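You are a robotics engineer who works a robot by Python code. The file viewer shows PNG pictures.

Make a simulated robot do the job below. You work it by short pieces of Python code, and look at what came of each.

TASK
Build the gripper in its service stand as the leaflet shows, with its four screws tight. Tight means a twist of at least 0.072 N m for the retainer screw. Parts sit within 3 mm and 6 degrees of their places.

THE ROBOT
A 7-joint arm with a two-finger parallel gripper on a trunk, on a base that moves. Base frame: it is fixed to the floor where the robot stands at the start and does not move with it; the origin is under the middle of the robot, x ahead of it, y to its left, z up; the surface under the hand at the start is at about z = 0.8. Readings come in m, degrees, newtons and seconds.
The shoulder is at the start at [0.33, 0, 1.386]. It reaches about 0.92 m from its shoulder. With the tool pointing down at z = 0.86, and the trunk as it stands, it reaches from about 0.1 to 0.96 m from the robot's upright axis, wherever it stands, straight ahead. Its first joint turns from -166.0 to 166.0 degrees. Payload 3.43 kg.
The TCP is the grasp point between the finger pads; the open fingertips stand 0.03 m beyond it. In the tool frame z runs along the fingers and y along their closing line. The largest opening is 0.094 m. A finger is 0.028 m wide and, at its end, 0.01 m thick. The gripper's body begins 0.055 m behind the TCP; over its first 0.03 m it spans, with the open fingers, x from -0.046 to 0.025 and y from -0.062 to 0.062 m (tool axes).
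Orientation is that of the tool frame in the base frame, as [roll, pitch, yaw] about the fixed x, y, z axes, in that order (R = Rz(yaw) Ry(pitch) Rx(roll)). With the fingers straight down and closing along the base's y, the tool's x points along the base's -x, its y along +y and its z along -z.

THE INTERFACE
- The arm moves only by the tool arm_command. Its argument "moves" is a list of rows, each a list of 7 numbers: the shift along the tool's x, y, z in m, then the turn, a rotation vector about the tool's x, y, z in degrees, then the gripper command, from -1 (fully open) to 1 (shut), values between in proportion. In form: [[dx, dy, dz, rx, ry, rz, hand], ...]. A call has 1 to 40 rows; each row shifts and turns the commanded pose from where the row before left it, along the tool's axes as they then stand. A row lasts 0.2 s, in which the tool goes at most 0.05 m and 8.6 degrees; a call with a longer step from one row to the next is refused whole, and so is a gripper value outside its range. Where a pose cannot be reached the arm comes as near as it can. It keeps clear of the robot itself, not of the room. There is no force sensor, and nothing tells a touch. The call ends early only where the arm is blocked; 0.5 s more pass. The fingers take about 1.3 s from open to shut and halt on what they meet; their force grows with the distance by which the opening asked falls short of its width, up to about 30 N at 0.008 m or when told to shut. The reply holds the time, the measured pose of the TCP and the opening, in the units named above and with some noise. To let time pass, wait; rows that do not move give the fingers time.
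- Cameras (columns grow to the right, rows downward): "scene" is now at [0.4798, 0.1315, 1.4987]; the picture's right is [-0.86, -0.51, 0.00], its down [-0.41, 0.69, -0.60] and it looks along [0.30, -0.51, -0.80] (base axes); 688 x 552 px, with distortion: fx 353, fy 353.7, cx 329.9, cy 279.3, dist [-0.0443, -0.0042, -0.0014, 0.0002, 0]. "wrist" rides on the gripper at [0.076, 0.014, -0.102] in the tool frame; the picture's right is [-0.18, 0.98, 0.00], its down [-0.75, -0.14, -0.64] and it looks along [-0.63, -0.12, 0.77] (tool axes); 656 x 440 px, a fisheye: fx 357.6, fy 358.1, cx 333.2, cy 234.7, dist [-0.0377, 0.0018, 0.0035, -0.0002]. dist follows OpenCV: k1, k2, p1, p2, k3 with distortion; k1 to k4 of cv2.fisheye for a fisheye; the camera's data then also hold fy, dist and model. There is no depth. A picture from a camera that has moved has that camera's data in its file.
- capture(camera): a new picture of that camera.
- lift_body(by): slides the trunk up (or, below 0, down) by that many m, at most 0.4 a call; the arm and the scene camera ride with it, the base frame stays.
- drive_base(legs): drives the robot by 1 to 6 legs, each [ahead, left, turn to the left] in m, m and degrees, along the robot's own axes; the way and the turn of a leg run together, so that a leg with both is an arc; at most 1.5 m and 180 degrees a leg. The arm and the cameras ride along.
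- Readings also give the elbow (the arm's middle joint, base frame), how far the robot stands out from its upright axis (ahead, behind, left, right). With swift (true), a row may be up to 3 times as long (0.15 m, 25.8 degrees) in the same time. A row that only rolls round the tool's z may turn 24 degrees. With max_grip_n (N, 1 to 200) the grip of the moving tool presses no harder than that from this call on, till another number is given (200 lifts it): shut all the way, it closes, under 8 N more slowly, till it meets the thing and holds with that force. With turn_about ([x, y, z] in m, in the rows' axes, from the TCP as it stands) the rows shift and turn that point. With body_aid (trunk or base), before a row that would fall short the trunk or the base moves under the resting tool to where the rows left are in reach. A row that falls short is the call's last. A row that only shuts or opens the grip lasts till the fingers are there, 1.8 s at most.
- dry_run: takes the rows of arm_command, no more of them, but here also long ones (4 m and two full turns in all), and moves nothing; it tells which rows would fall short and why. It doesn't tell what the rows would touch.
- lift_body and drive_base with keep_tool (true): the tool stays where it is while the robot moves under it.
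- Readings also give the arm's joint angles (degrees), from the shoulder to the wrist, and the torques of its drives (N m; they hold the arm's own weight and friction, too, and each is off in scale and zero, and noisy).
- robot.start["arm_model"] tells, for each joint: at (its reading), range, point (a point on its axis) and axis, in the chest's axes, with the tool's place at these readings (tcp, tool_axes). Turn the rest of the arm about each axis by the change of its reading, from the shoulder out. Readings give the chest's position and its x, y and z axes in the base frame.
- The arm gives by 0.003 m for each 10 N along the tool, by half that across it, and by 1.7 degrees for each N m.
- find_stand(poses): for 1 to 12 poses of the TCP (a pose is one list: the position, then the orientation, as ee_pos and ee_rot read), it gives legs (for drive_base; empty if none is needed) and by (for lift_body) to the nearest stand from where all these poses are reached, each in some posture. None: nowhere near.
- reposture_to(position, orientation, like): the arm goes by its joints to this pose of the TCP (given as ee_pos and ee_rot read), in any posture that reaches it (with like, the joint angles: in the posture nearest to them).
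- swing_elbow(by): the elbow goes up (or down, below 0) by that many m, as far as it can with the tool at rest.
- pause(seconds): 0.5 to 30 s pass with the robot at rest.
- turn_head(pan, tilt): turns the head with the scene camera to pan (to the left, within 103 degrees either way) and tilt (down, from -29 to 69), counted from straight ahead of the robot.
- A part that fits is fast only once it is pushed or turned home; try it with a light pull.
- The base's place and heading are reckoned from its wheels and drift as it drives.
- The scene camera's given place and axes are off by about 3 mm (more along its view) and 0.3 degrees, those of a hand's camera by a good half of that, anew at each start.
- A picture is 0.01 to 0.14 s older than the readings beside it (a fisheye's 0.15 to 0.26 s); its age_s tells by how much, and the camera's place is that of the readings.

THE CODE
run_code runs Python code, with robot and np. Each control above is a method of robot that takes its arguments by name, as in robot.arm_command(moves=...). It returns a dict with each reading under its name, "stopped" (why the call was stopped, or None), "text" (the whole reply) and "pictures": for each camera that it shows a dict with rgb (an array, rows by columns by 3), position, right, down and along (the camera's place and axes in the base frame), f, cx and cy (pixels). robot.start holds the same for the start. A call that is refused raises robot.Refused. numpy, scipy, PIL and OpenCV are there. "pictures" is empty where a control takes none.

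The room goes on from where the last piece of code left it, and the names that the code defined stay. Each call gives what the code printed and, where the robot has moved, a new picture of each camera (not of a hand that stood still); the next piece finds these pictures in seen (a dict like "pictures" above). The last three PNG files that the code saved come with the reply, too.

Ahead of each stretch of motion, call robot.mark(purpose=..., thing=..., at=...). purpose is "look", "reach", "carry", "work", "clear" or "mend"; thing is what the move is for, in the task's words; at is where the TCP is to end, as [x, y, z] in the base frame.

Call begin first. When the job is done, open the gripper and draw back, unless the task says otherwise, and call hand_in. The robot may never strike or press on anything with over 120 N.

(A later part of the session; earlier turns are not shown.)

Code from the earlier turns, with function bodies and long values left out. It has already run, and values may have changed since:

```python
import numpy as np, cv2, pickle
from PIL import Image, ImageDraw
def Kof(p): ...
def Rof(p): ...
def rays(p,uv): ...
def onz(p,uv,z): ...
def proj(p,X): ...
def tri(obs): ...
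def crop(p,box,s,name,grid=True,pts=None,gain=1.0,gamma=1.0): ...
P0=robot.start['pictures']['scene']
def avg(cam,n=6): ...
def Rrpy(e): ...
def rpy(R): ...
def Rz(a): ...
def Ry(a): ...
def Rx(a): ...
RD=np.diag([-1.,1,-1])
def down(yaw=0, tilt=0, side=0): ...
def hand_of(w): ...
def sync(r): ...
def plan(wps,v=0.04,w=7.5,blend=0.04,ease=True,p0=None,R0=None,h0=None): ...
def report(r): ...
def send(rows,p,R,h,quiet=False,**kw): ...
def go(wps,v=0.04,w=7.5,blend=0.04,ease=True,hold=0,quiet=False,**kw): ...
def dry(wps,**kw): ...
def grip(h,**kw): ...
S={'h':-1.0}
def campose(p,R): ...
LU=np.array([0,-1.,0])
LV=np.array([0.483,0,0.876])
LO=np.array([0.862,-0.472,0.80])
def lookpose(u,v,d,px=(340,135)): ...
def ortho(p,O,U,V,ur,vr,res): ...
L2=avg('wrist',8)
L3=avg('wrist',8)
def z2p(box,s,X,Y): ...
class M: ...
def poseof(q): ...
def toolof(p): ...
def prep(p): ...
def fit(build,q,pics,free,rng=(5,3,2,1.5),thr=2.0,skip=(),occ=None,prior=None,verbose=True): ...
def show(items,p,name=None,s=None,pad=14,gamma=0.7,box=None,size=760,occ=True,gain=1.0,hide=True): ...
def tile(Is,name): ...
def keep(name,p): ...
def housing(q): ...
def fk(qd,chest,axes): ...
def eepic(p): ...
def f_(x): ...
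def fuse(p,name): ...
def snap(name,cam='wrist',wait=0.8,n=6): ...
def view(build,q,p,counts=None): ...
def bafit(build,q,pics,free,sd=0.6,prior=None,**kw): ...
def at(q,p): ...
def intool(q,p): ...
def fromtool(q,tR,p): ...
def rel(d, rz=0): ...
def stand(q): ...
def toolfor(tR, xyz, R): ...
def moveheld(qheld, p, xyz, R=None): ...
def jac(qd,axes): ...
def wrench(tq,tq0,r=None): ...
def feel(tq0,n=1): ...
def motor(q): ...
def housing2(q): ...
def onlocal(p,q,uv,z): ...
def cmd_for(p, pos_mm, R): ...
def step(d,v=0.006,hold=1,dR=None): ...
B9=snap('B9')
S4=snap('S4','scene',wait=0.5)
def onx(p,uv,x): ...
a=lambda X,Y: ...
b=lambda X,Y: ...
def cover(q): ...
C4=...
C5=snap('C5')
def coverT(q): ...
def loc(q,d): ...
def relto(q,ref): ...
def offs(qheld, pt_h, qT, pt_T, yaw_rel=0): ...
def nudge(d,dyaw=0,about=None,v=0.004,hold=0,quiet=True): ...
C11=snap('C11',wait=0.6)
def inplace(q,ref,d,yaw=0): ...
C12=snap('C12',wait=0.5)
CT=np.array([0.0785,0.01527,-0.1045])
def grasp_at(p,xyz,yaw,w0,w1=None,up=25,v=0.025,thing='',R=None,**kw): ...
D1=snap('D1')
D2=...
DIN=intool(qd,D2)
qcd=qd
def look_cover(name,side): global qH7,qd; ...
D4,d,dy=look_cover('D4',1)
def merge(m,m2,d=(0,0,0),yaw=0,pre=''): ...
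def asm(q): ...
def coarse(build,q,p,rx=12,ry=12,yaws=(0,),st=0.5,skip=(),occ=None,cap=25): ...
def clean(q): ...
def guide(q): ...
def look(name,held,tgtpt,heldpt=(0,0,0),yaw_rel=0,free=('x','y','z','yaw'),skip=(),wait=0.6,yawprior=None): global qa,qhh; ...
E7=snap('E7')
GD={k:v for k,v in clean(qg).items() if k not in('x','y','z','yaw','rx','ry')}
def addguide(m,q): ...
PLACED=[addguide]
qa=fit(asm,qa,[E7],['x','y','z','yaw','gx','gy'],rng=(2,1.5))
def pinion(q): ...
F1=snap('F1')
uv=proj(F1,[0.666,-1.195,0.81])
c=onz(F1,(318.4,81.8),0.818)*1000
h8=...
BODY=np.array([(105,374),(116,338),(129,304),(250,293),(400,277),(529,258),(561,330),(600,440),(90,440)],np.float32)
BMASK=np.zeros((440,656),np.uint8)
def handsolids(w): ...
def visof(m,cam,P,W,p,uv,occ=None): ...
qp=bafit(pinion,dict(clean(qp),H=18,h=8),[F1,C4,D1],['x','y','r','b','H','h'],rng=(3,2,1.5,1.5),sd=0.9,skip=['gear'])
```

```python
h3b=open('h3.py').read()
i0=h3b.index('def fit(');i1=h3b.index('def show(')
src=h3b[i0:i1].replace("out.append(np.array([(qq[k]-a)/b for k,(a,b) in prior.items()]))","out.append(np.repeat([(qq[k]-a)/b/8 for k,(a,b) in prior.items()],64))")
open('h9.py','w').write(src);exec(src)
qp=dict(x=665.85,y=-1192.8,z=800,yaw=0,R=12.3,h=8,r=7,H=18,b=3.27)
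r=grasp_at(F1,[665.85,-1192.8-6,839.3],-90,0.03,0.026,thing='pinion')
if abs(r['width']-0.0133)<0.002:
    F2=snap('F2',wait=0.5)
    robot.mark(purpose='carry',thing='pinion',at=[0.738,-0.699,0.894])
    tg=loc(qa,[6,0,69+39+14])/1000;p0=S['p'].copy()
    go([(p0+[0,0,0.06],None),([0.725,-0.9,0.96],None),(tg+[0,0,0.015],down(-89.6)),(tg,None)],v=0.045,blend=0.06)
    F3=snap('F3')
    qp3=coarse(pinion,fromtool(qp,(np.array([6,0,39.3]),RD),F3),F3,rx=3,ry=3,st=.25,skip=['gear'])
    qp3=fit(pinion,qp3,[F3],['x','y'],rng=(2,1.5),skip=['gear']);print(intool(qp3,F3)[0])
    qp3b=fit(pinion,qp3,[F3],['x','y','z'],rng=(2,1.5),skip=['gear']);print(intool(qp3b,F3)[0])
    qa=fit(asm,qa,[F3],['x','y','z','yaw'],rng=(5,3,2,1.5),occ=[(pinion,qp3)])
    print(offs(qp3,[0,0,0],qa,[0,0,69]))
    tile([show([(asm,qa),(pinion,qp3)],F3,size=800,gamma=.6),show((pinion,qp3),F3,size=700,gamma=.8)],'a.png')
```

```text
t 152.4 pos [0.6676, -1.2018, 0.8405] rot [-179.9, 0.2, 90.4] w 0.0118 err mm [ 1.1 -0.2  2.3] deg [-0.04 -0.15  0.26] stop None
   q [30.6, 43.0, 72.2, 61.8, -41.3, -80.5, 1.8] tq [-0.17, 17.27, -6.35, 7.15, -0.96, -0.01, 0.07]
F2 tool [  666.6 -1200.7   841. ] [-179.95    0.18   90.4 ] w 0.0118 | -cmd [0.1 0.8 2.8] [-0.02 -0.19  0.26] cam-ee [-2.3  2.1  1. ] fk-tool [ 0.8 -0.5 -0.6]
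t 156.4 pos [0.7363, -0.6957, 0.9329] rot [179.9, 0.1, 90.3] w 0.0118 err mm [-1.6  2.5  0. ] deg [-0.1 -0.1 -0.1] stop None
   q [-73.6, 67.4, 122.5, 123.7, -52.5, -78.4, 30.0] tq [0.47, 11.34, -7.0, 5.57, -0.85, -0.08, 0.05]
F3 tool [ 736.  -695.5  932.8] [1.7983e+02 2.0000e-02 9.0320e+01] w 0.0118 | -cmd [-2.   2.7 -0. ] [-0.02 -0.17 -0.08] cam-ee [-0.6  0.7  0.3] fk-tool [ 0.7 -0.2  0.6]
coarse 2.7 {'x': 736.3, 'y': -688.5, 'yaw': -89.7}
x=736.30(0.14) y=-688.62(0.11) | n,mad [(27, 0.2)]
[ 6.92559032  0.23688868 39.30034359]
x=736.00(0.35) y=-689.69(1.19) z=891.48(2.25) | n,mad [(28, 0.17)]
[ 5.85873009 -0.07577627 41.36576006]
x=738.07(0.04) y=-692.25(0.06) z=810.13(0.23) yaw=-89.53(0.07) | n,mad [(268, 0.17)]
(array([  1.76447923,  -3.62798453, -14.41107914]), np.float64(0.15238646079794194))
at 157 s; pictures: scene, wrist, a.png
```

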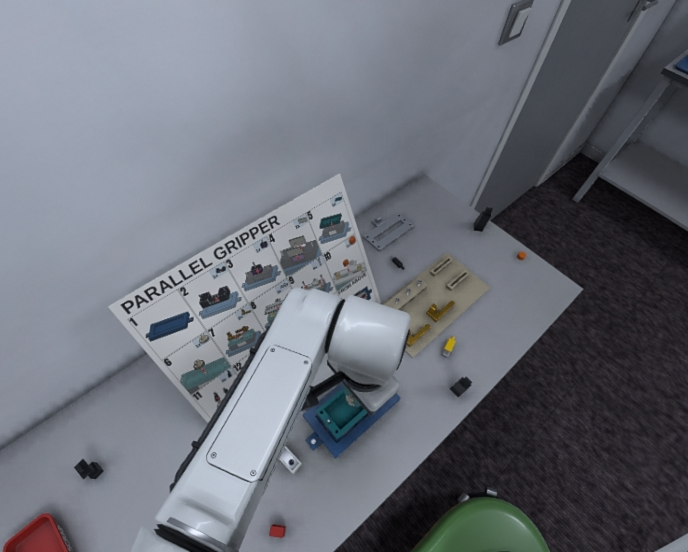

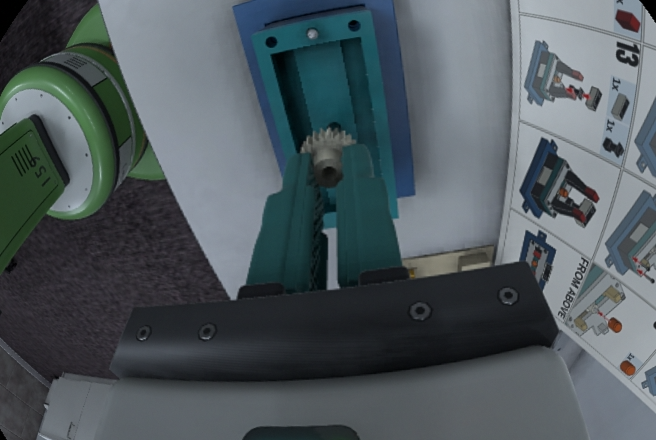

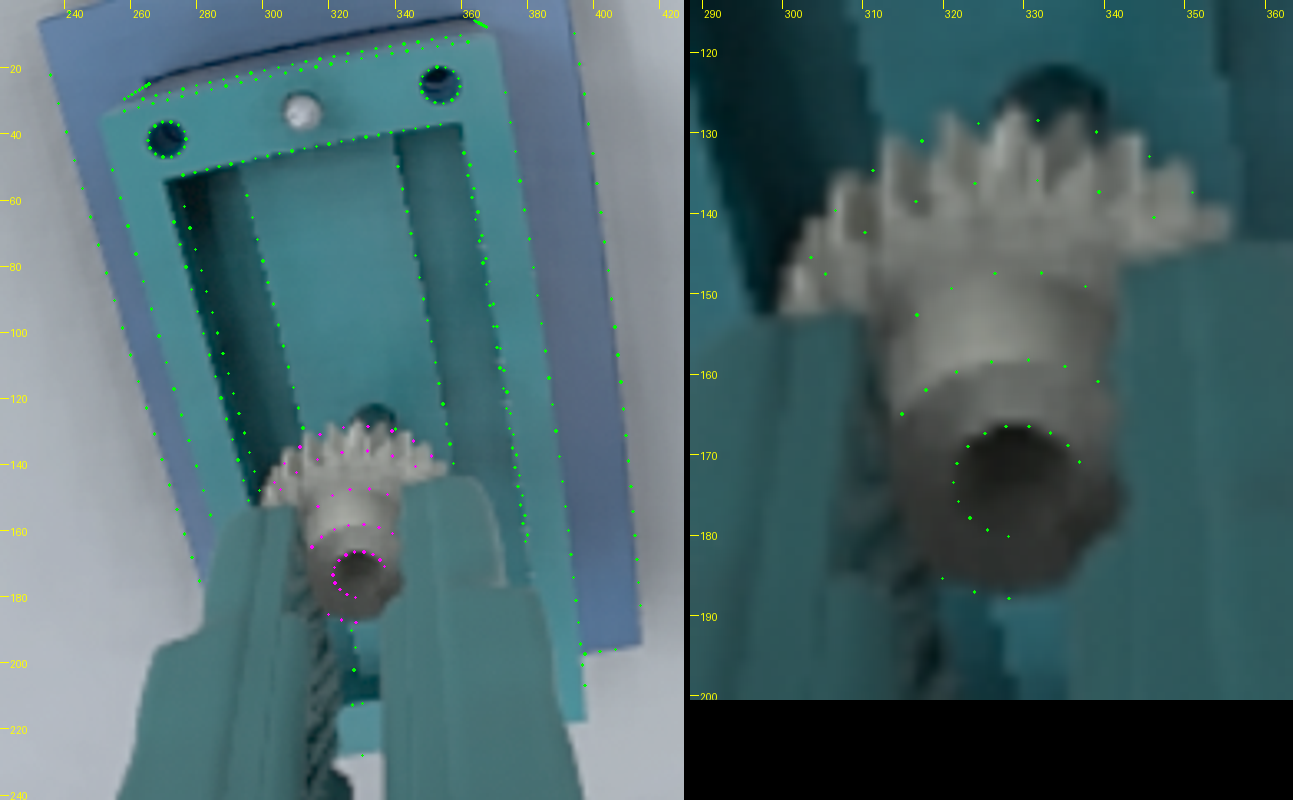

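```python
def shaft(q):
    m=M();m.cyl(0,0,q['r'],q['z0'],q['h']-1.2,n=12,tag='s');m.circ(0,0,q['h']-1.2,q['r'],n=16,tag='t');m.c[-1]=(0,0,q['r'],q['z0'],q['h']);return m
for p,z0 in((B9,40),(C5,40),(C11,40),(C12,40),(D2,40),(E7,47)):
    PL=PLACED[:];PLACED[:]=[] if z0==40 else PL
    qq=fit(asm,qa,[p],['x','y','z','yaw'],rng=(5,3,2,1.5),verbose=False,skip=['shaft'],occ=[(coverT,fromtool(qcd,DIN,p))] if p in(C5,D2) else None) if False else fit(asm,qa,[p],['x','y','z','yaw'],rng=(5,3,2,1.5),verbose=False,skip=['shaft'])
    PLACED[:]=PL
    def shaft2(q):
        m=shaft(q);m.circ(0,0,38,q['r'],n=16,tag='f') if z0==40 else None;return m
    qs_=fit(shaft2,dict(x=qq['x'],y=qq['y'],z=qq['z'],yaw=qq['yaw'],r=3,z0=z0,h=69),[p],['x','y','h','r'],rng=(3,2,1.5),verbose=False,prior={'h':(69,2)})
    print(p['name'],relto(qs_,qq)[0],round(qs_['h'],1),round(qs_['r'],2))
show((shaft2,qs_),E7,'a.png',size=400)
PIN=(np.array([6.6,0.15,39.9]),RD);HP=(pinion,qp,PIN)
d,dy=offs(fromtool(qp,PIN,F3),[0,0,0],qa,[0,0,69]);print(d)
```

```text
B9 [0.45 0.23 0.  ] 70.5 2.56
C5 [0.37 0.87 0.  ] 70.5 2.71
C11 [0.59 0.34 0.  ] 68.2 3.09
C12 [0.43 0.32 0.  ] 67.3 3.01
D2 [0.26 0.38 0.  ] 68.6 2.89
E7 [-1.85  0.12  0.  ] 69.0 2.85
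[  1.84777599  -3.3016934  -13.81129396]
at 157 s; pictures: a.png
```

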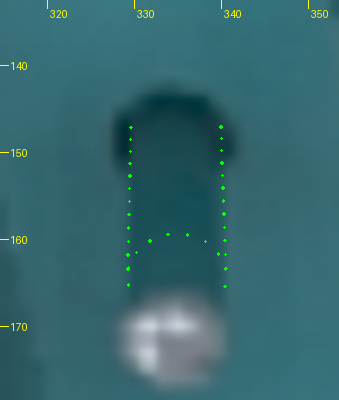

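```python
print([(z,onlocal(E7,fit(asm,qa,[E7],['x','y','z','yaw'],rng=(4,2,1.5),verbose=False),[(334.4,171.7)],z)[0].tolist()) for z in(68,70,72)])
SH=[0.4,0.3,70]
d,dy=offs(fromtool(qp,PIN,F3),[0,0,0],qa,SH)
nudge([d[0],d[1],d[2]+3.5],0,v=0.006)
F4,d,dy=look('F4',HP,SH);TQ0=S['last']['joint torques']
F,e=step([0.8*d[0],0.8*d[1],d[2]-4],v=0.003)
F5,d,dy=look('F5',HP,SH);F=feel(TQ0)
show([(asm,qa),(pinion,qhh)],F5,'a.png',box=(285,115,375,205),s=7,gamma=.7)
```

```text
[(68, [2.2, -0.8, 68.0]), (70, [1.1, -0.6, 70.0]), (72, [-0.1, -0.4, 72.0])]
F4 tool [ 738.5 -699.2  923.4] [179.88   0.    90.33] w 0.0118 | -cmd [-1.6  2.7 -0.2] [ 0.   -0.12 -0.07] cam-ee [-1.   1.5 -0.5] fk-tool [ 0.8 -1.5  1.1]
x=737.79(0.05) y=-691.85(0.05) z=810.29(0.20) yaw=-89.54(0.07) | n,mad [(277, 0.17)]
   corr [-0.6   0.4  -3.24] 0.13
cmd [ 739.6 -701.6  916.3] ee-cmd [1.1 0.3 3.7] w 0.0118 F [-0.8  1.4 10.2] M [-0.21 -0.13  0.01]
F5 tool [ 740.  -699.5  920.1] [ 1.7981e+02 -1.0000e-01  9.0370e+01] w 0.0117 | -cmd [0.4 2.1 3.8] [ 0.11 -0.19 -0.03] cam-ee [-1.4  3.6  0.4] fk-tool [ 0.5 -1.8  1.4]
x=738.28(0.04) y=-691.46(0.05) z=809.76(0.22) yaw=-89.51(0.07) | n,mad [(273, 0.18)]
   corr [-1.63  0.97 -0.46] 0.12
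   F [-0.4  0.2  9.9] M [ 0.17 -0.01  0.04]
at 160 s; pictures: scene, wrist, a.png
```

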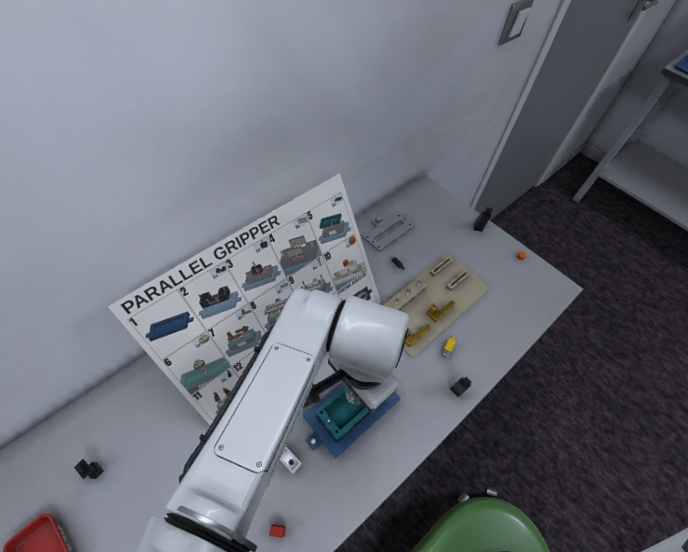

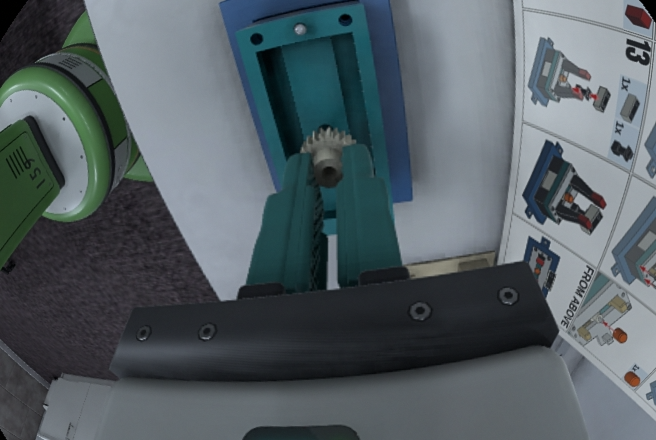

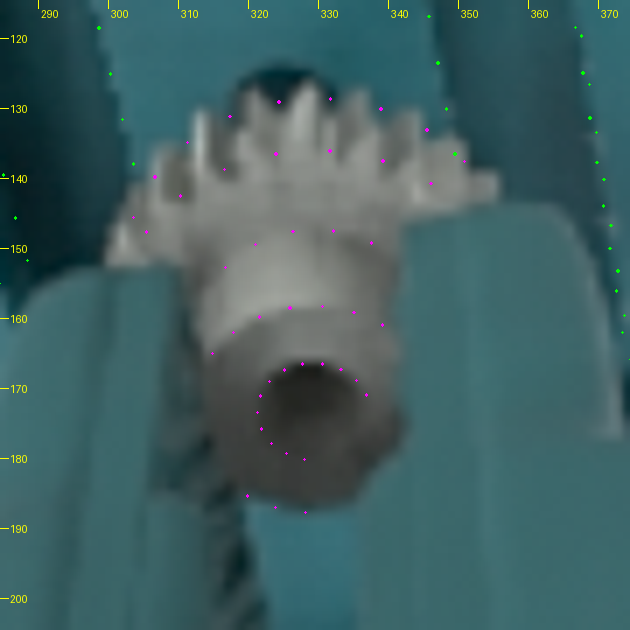

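```python
F,e=step([-1.6,1.0,1.8],v=0.002)
F6,d,dy=look('F6',HP,SH);F=feel(TQ0)
```

```text
cmd [ 738.  -700.6  918.1] ee-cmd [1.2 0.3 2.3] w 0.0117 F [1.3 0.4 7.5] M [-0.39 -0.07 -0.02]
F6 tool [ 738.6 -699.2  920. ] [1.7964e+02 2.0000e-02 9.0350e+01] w 0.0117 | -cmd [0.6 1.4 1.9] [-0.02 -0.36 -0.05] cam-ee [-1.   2.1 -0.7] fk-tool [ 0.4 -0.7  1.4]
x=738.39(0.04) y=-691.89(0.05) z=809.58(0.21) yaw=-89.47(0.07) | n,mad [(274, 0.17)]
   corr [-0.26  0.36 -0.55] 0.18
   F [ 1.9 -1.2  7.7] M [ 0.09  0.01 -0.  ]
at 162 s; pictures: scene, wrist
```

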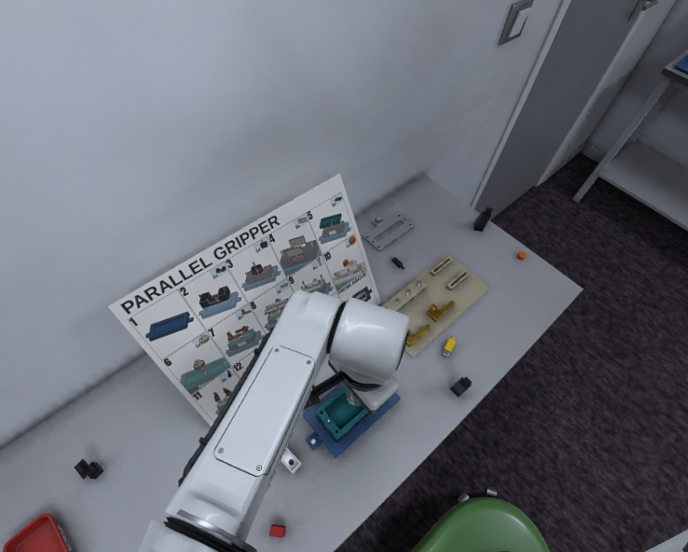

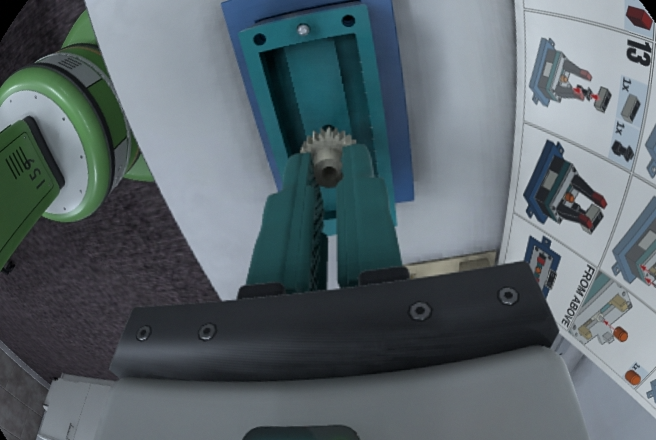

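```python
SH=[0.8,-0.5,70.5]
F,e=step([-1.2,0.0,0.3],v=0.002)
F7,d,dy=look('F7',HP,SH);F=feel(TQ0)
```

```text
cmd [ 736.8 -700.6  918.4] ee-cmd [1.1 0.5 2.2] w 0.0117 F [ 1.2 -2.6  5.1] M [ 0.6  -0.1   0.04]
F7 tool [ 737.2 -699.2  920.4] [1.7975e+02 1.0000e-02 9.0350e+01] w 0.0117 | -cmd [0.4 1.4 1.9] [-0.01 -0.25 -0.05] cam-ee [-1.   1.4 -0.2] fk-tool [ 0.4 -1.2  1.4]
x=737.92(0.05) y=-692.11(0.05) z=809.80(0.21) yaw=-89.45(0.07) | n,mad [(271, 0.19)]
   corr [-0.07 -0.31 -0.18] 0.21
   F [ 0.9 -0.6  5. ] M [ 0.07 -0.08 -0.02]
at 163 s; pictures: scene, wrist
```

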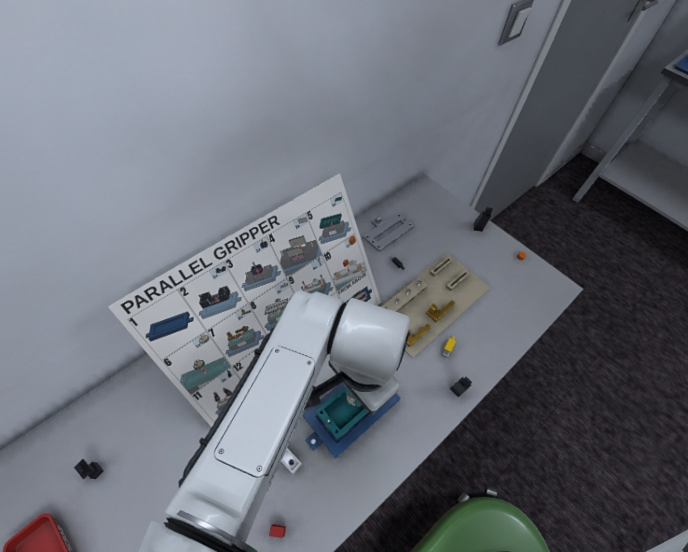

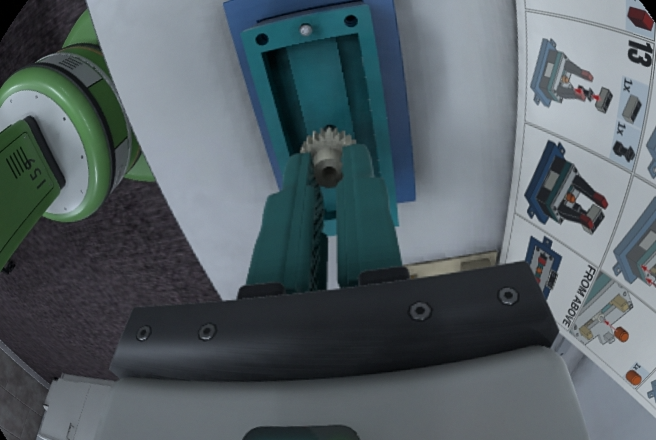

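```python
def localpic(p,q):
    t,R=poseof(at(q,p));o=dict(p);o['position']=R.T@(p['position']*1000-t)/1000;o['right'],o['down'],o['along']=Rof(p)@R;return o
PL=PLACED[:];PLACED[:]=[];obs=[]
def blob(p,uv,r=9):
    a=p['rgb'].astype(float).mean(2);x0,y0=int(uv[0])-r,int(uv[1])-r;c=a[y0:y0+2*r+1,x0:x0+2*r+1];lo=np.percentile(c,15);hi=np.percentile(c,90);w=np.clip((c-lo)/(hi-lo)*3-0.8,0,1)
    yy,xx=np.mgrid[:c.shape[0],:c.shape[1]];return (x0+(w*xx).sum()/w.sum(),y0+(w*yy).sum()/w.sum())
ims=[]
for p,uv in((B9,(330.5,124.2)),(C5,(377.7,135.5)),(C11,(393.7,170.8)),(D2,(271.7,169)),(D4,(266,187.5))):
    qq=fit(asm,qa,[p],['x','y','z','yaw'],rng=(5,3,2,1.5),verbose=False,skip=['shaft']);b_=blob(p,uv,11);obs.append((localpic(p,qq),b_));ims.append(crop(p,(uv[0]-14,uv[1]-14,uv[0]+14,uv[1]+14),8,None,pts=[b_],grid=False))
PLACED[:]=PL
X,e_=tri(obs);print(X*1000,e_);tile(ims,'b.png')
def pinion2(q):
    m=pinion(q);m.e=[e for e in m.e if e[4]!='gear']
    return m
for z in(38.5,40,41.5,43):
    q_=fit(pinion2,fromtool(qp,(np.array([6.6-0.55*(z-39.9),0.1,z]),RD),F7),[F7],['x','y'],rng=(1.5,1.5));print(z,intool(q_,F7)[0])
tile([crop(F7,(295,115,365,195),10,None,gamma=.8),crop(F2,(295,115,365,195),10,None,gamma=.8)],'a.png')
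```

```text
[-1.057972    0.62759318 72.36704316] [array([-0.3, -0.7]), array([-0.6, -0.2]), array([0.4, 0.8]), array([0.4, 0.1]), array([0.4, 0.4])]
x=737.74(0.16) y=-691.84(0.12) | n,mad [(26, 0.23)]
38.5 [ 7.36703093  0.39933242 38.50130392]
x=737.55(0.14) y=-692.62(0.10) | n,mad [(27, 0.17)]
40 [ 6.58884197  0.19028438 40.00038699]
x=737.32(0.14) y=-693.40(0.10) | n,mad [(27, 0.16)]
41.5 [ 5.80780529 -0.05025212 41.49933334]
x=737.10(0.15) y=-694.20(0.10) | n,mad [(28, 0.18)]
43 [ 5.01450112 -0.27387543 42.99835506]
at 163 s; pictures: b.png, a.png
```

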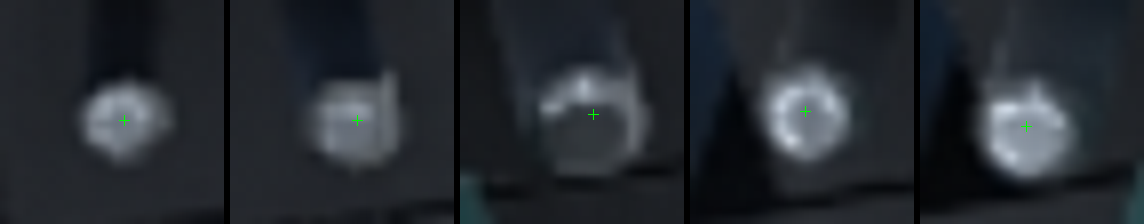

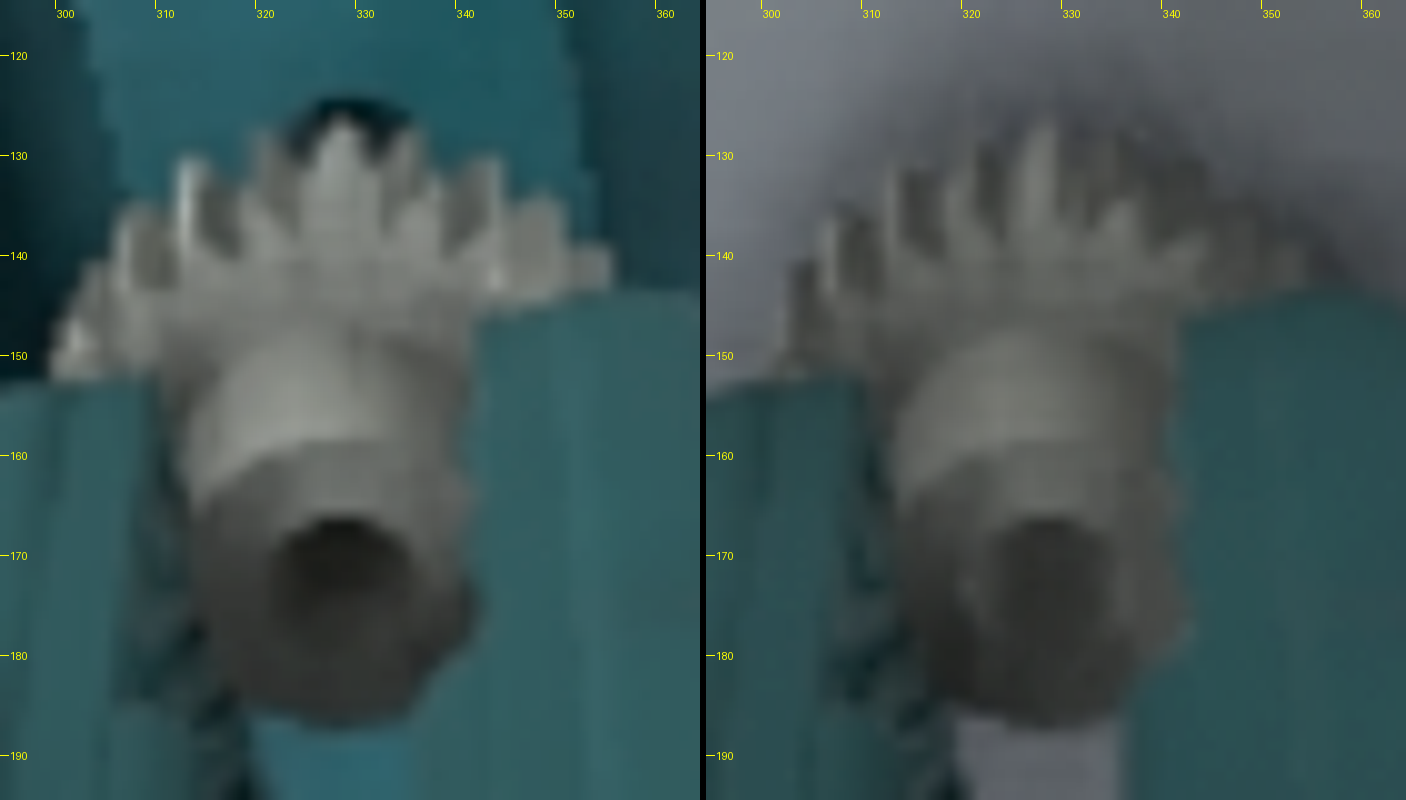

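```python
SH=[1.2,-0.4,70.5]
F,e=step([0.1,-0.9,-0.2],v=0.002)
F8,d,dy=look('F8',HP,SH);F=feel(TQ0)
```

```text
cmd [ 736.9 -701.5  918.2] ee-cmd [-0.4  1.4  0.7] w 0.0117 F [-1.2  1.6  2.1] M [-0.27 -0.27 -0.01]
F8 tool [ 736.5 -699.2  918.8] [179.91   0.    90.34] w 0.0117 | -cmd [-0.4  2.3  0.6] [-0.   -0.09 -0.06] cam-ee [ 0.1  1.7 -0.3] fk-tool [ 1.1 -1.   0.4]
x=737.71(0.04) y=-691.46(0.05) z=810.68(0.21) yaw=-89.52(0.07) | n,mad [(268, 0.17)]
   corr [ 0.61 -0.02  2.25] 0.14
   F [ 0.6 -0.1  1.3] M [0.1  0.04 0.02]
at 164 s; pictures: scene, wrist
```

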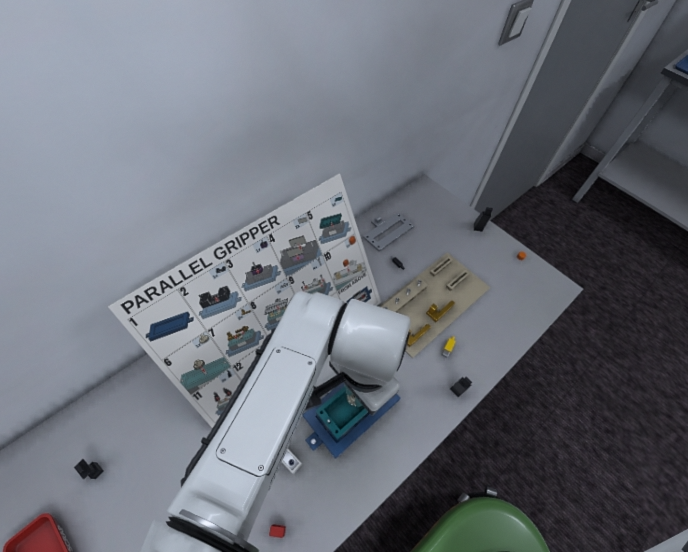

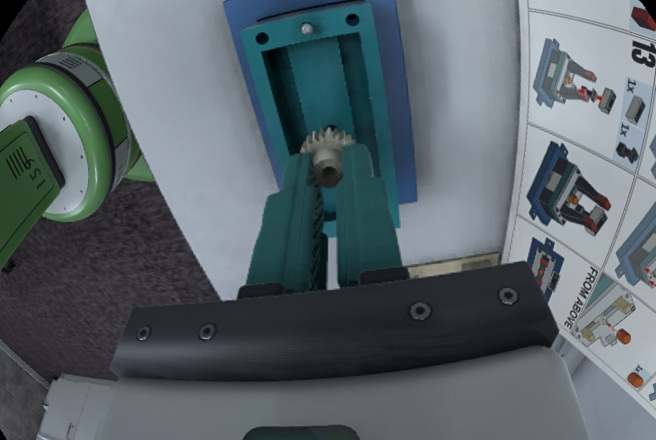

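```python
F,e=step([0.3,0,-20],v=0.006)
if F[2]<12:
    robot.mark(purpose='work',thing='pinion',at=[0.737,-0.70,0.894])
    F,e=step([0,0,-9.5],v=0.004)
F9,d,dy=look('F9',HP,[1.2,-0.8,44.7]);F=feel(TQ0)
q_=fit(pinion2,qhh,[F9],['x','y'],rng=(2,1.5));print(intool(q_,F9)[0])
show([(asm,qa),(pinion,qhh)],F9,'a.png',box=(265,105,395,225),s=6,gamma=.7)
```

```text
cmd [ 737.2 -701.5  898.2] ee-cmd [-0.9  0.7  0.6] w 0.0117 F [-0.1  0.8  1.3] M [ 0.01 -0.09  0.06]
cmd [ 737.2 -701.5  888.7] ee-cmd [0.8 0.1 6.7] w 0.0117 F [ 2.8  0.3 13.9] M [ 0.05  0.25 -0.04]
F9 tool [ 737.6 -700.3  894.9] [1.7969e+02 6.0000e-02 9.0380e+01] w 0.0117 | -cmd [0.4 1.3 6.2] [-0.06 -0.32 -0.02] cam-ee [-0.8  2.3 -1. ] fk-tool [0.3 0.3 0.4]
x=738.33(0.04) y=-692.65(0.04) z=810.69(0.19) yaw=-89.49(0.07) | n,mad [(253, 0.18)]
   corr [-0.37 -0.15  0.38] 0.13
   F [ 2.2  0.3 13.6] M [0.04 0.12 0.01]
x=737.89(0.21) y=-693.70(0.12) | n,mad [(26, 0.21)]
[ 6.60648831  0.12811212 39.89987314]
at 167 s; pictures: scene, wrist, a.png
```

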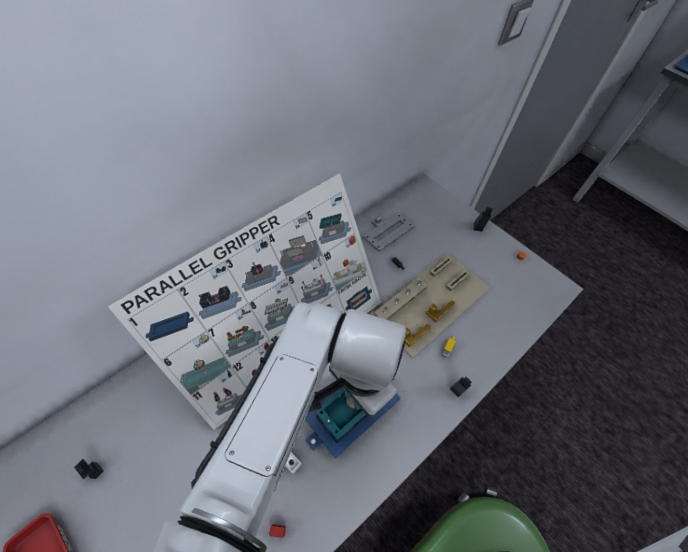

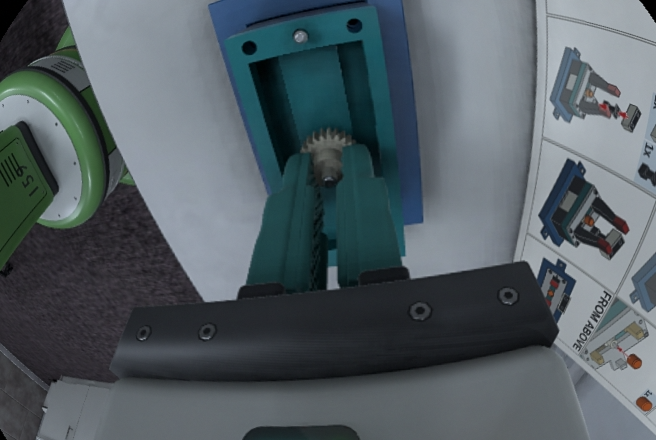

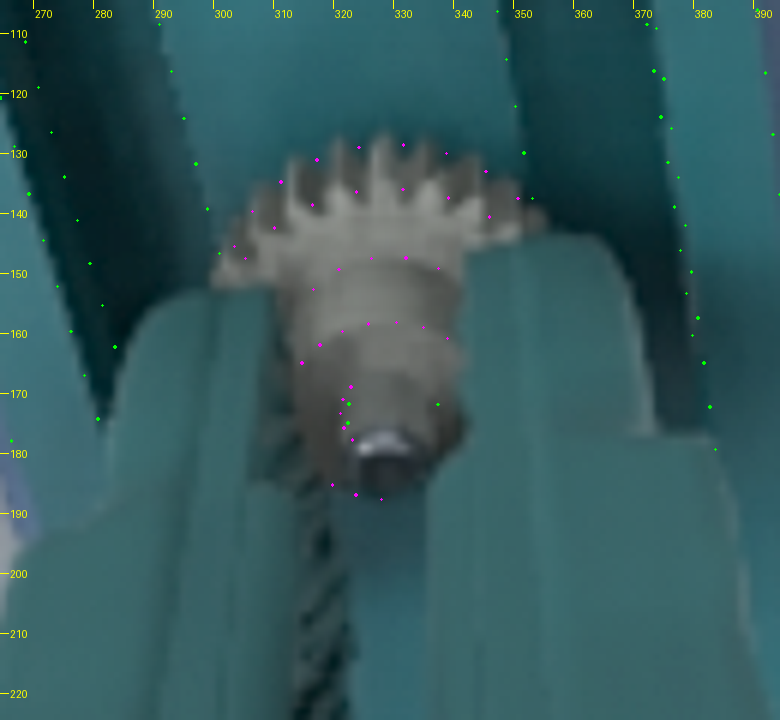

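```python
F,e=step([0,0,5.5],v=0.006,hold=0)
robot.mark(purpose='clear',thing='pinion',at=[0.738,-0.715,0.93])
grip(hand_of(0.021),quiet=True)
go([(S['p']+[0,0,0.022],None),([0.736,-0.722,0.925],None,hand_of(0.04))],v=0.025,quiet=True)
F10=snap('F10')
qa=fit(asm,qa,[F10],['x','y','z','yaw'],rng=(4,3,2,1.5))
qq=fit(pinion,inplace(qp,qa,[1,-0.5,44.5]),[F10],['x','y'],rng=(2,1.5),skip=['gear','bore']);print(relto(qq,qa))
show([(asm,qa),(pinion,qq)],F10,'b.png',size=800,gamma=.7)
robot.mark(purpose='reach',thing='rack',at=[0.775,-0.88,0.85])
go([(S['p']+[0.005,-0.04,0.012],None),([0.785,-0.925,0.915],down(-90))],v=0.04,blend=0.03)
G1=snap('G1')
crop(G1,(210,0,520,200),5,'a.png',gamma=.9)
```

```text
cmd [ 737.2 -701.5  894.2] ee-cmd [0.7 0.1 1.2] w 0.0117 F [-2.7  2.4  1.5] M [-0.45 -0.69  0.04]
F10 tool [ 735.6 -721.1  924.9] [1.7988e+02 2.0000e-02 9.0340e+01] w 0.0396 | -cmd [-0.4  0.9 -0.1] [-0.02 -0.12 -0.06] cam-ee [-1.4  1.5  0.3] fk-tool [0.7 0.3 0.9]
x=738.01(0.04) y=-692.51(0.12) z=809.89(0.18) yaw=-89.51(0.06) | n,mad [(283, 0.17)]
x=737.44(0.11) y=-693.31(0.11) | n,mad [(43, 0.2)]
(array([ 0.8 , -0.57, 44.5 ]), 0.0)
t 172.5 pos [0.7826, -0.9254, 0.9157] rot [-179.9, -0.2, 90.3] w 0.0396 err mm [-2.4 -0.4  0.7] deg [0.2 0.1 0.3] stop None
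   q [-32.8, 48.3, 101.2, 105.1, -47.1, -92.0, 14.8] tq [-0.63, 11.32, -7.4, 6.91, -0.89, 0.03, 0.06]
G1 tool [ 782.1 -924.   915.8] [ 1.7989e+02 -2.0000e-02  9.0310e+01] w 0.0396 | -cmd [-2.9  1.   0.8] [ 0.02 -0.11  0.31] cam-ee [-0.6  2.2 -0.1] fk-tool [ 1.2 -0.6  0.7]
at 173 s; pictures: scene, wrist, b.png, a.png
```

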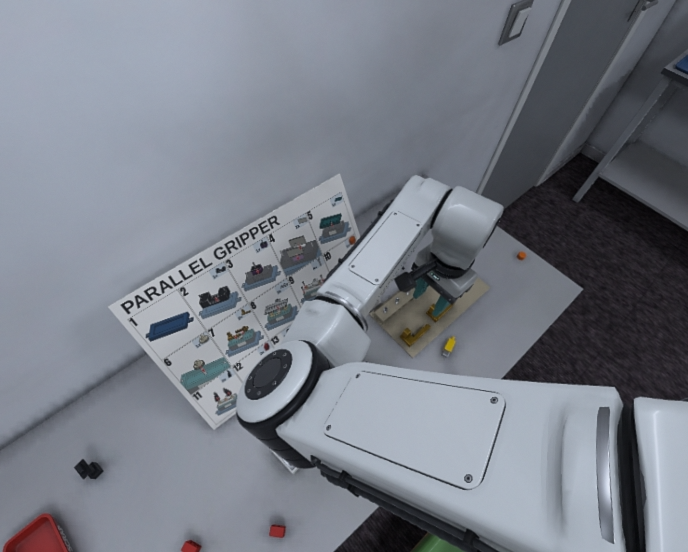

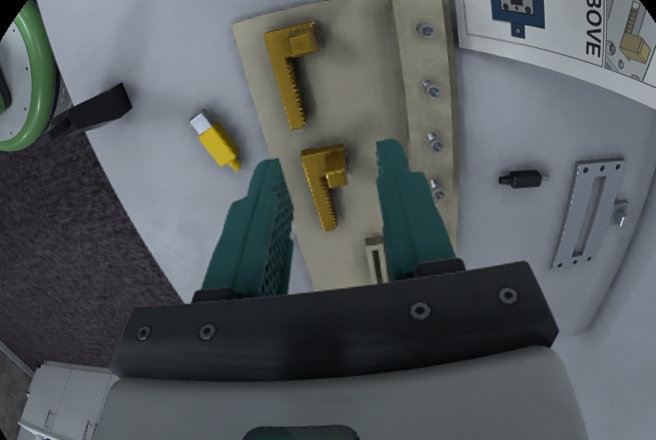

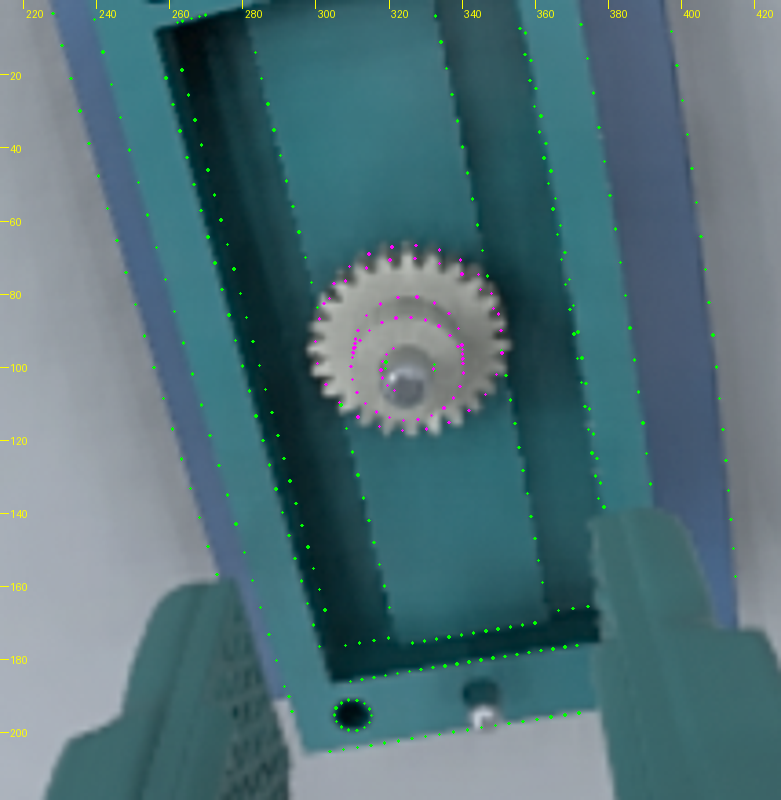

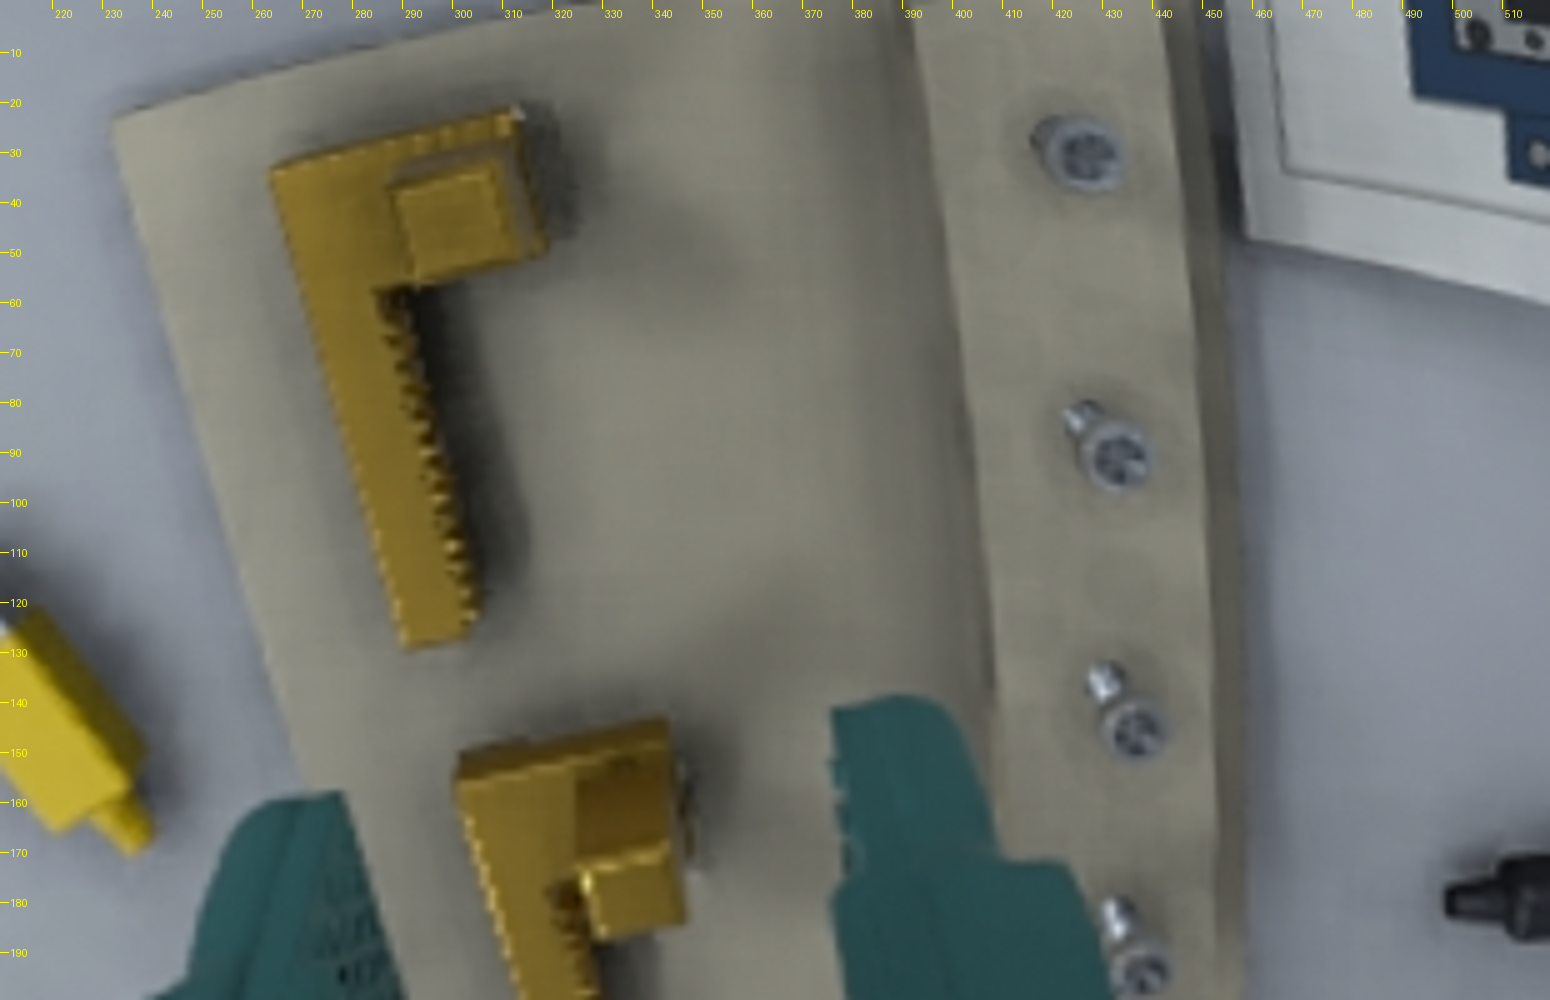

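```python
G1b=avg('wrist',24)
tile([crop(G1b,(u-13,v-13,u+13,v+13),18,None,grid=False,gain=1.5) for u,v in((426,30),(432,89),(435,143))],'a.png')
tile([crop(S4,(255,400,325,520),8,None,gamma=.8),crop(P0,(190,435,290,552),8,None,gamma=.8)],'b.png')
tile([Image.fromarray(ortho(L2,LO,LU,LV,(0.305,0.345),(0.160,0.195),0.00005)),Image.fromarray(ortho(L3,LO,LU,LV,(0.30,0.34),(0.16,0.195),0.00005))],'c.png')
```

```text
at 173 s; pictures: a.png, b.png, c.png
```

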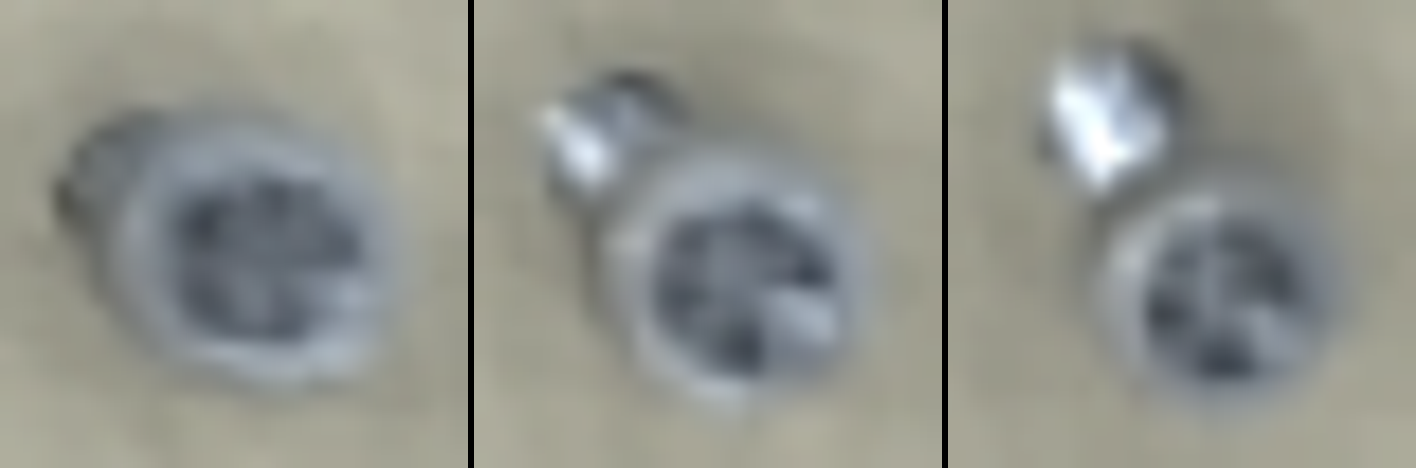

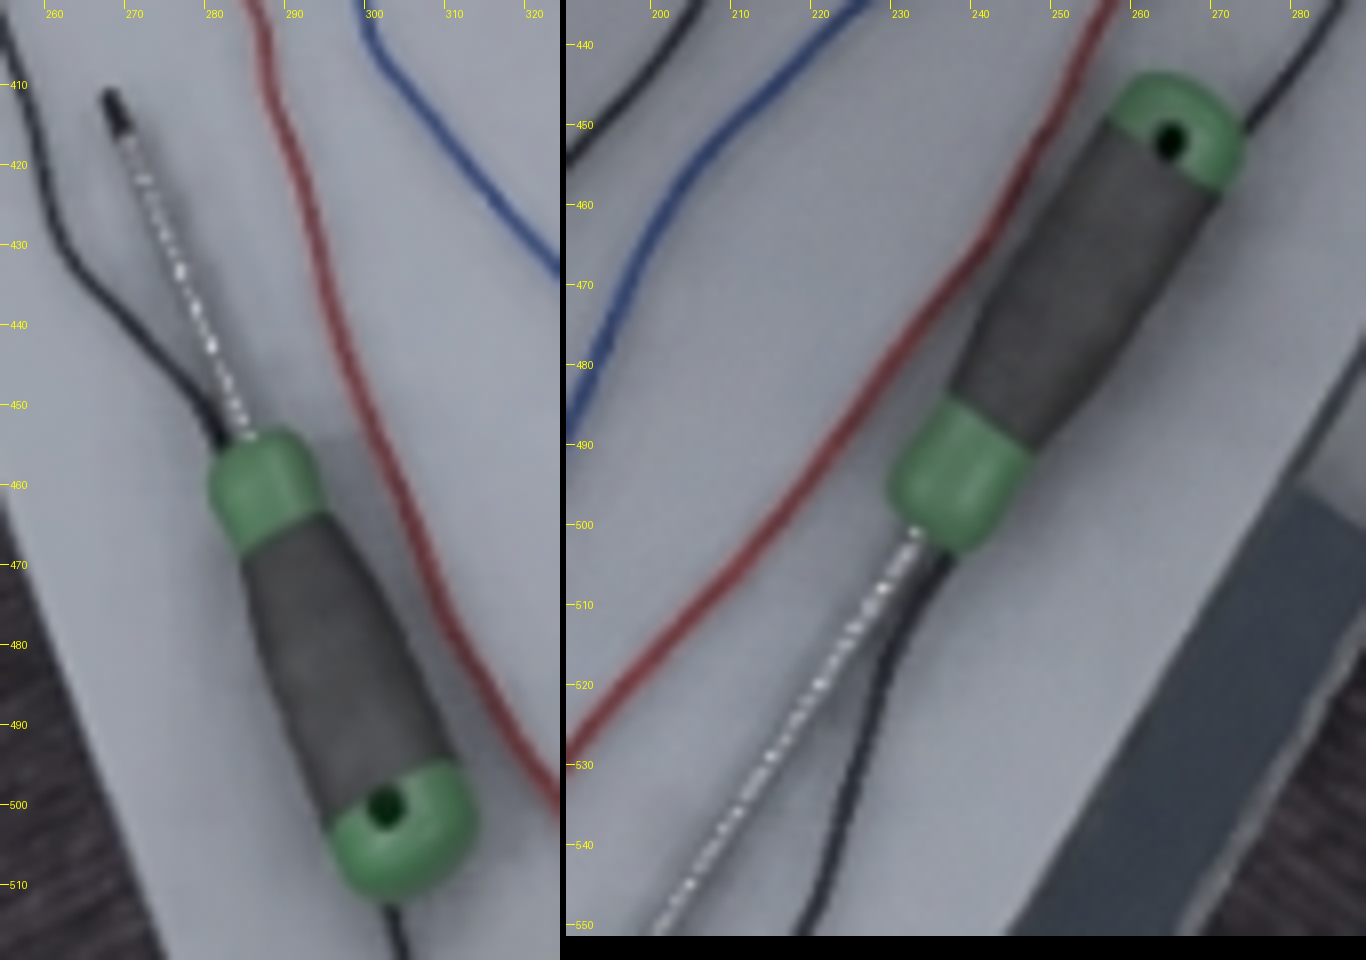

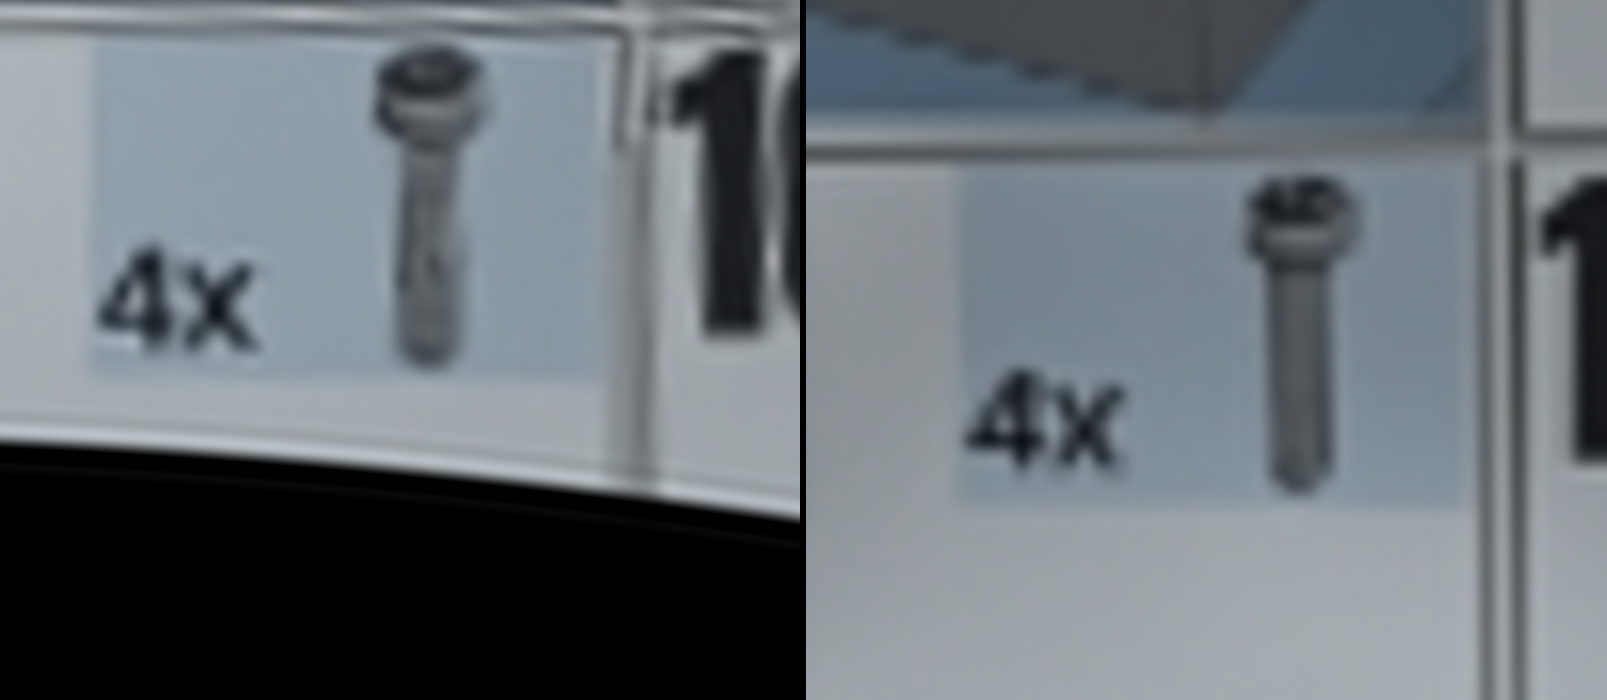

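```python
a=lambda X,Y:z2p((210,0),5,X,Y)
for z in(0.812,):
    print((onz(G1,[a(271,171),a(404,649),a(470,638),a(521,108),a(548,246),a(375,288)],z)*1000).round(1))
pc=onz(G1,a(452,222),0.832);print(pc)
go([([pc[0]+0.002,pc[1]+0.0,0.885],down(-90),hand_of(0.06))],v=0.03,quiet=True)
G2=snap('G2')
crop(G2,(255,70,385,250),7,'a.png',gamma=.8)
```

```text
[[ 753.6 -863.4  812. ]
 [ 754.8 -927.4  812. ]
 [ 763.3 -927.6  812. ]
 [ 782.9 -862.5  812. ]
 [ 782.7 -879.7  812. ]
 [ 762.1 -880.6  812. ]]
[ 0.77483838 -0.87176161  0.832     ]
G2 tool [ 776.3 -869.7  885.3] [1.7978e+02 1.2000e-01 8.9930e+01] w 0.0601 | -cmd [-0.6  2.1  0.3] [-0.12 -0.22 -0.07] cam-ee [0.2 2.6 0.3] fk-tool [ 0.8 -0.7  1.6]
at 175 s; pictures: scene, wrist, a.png
```

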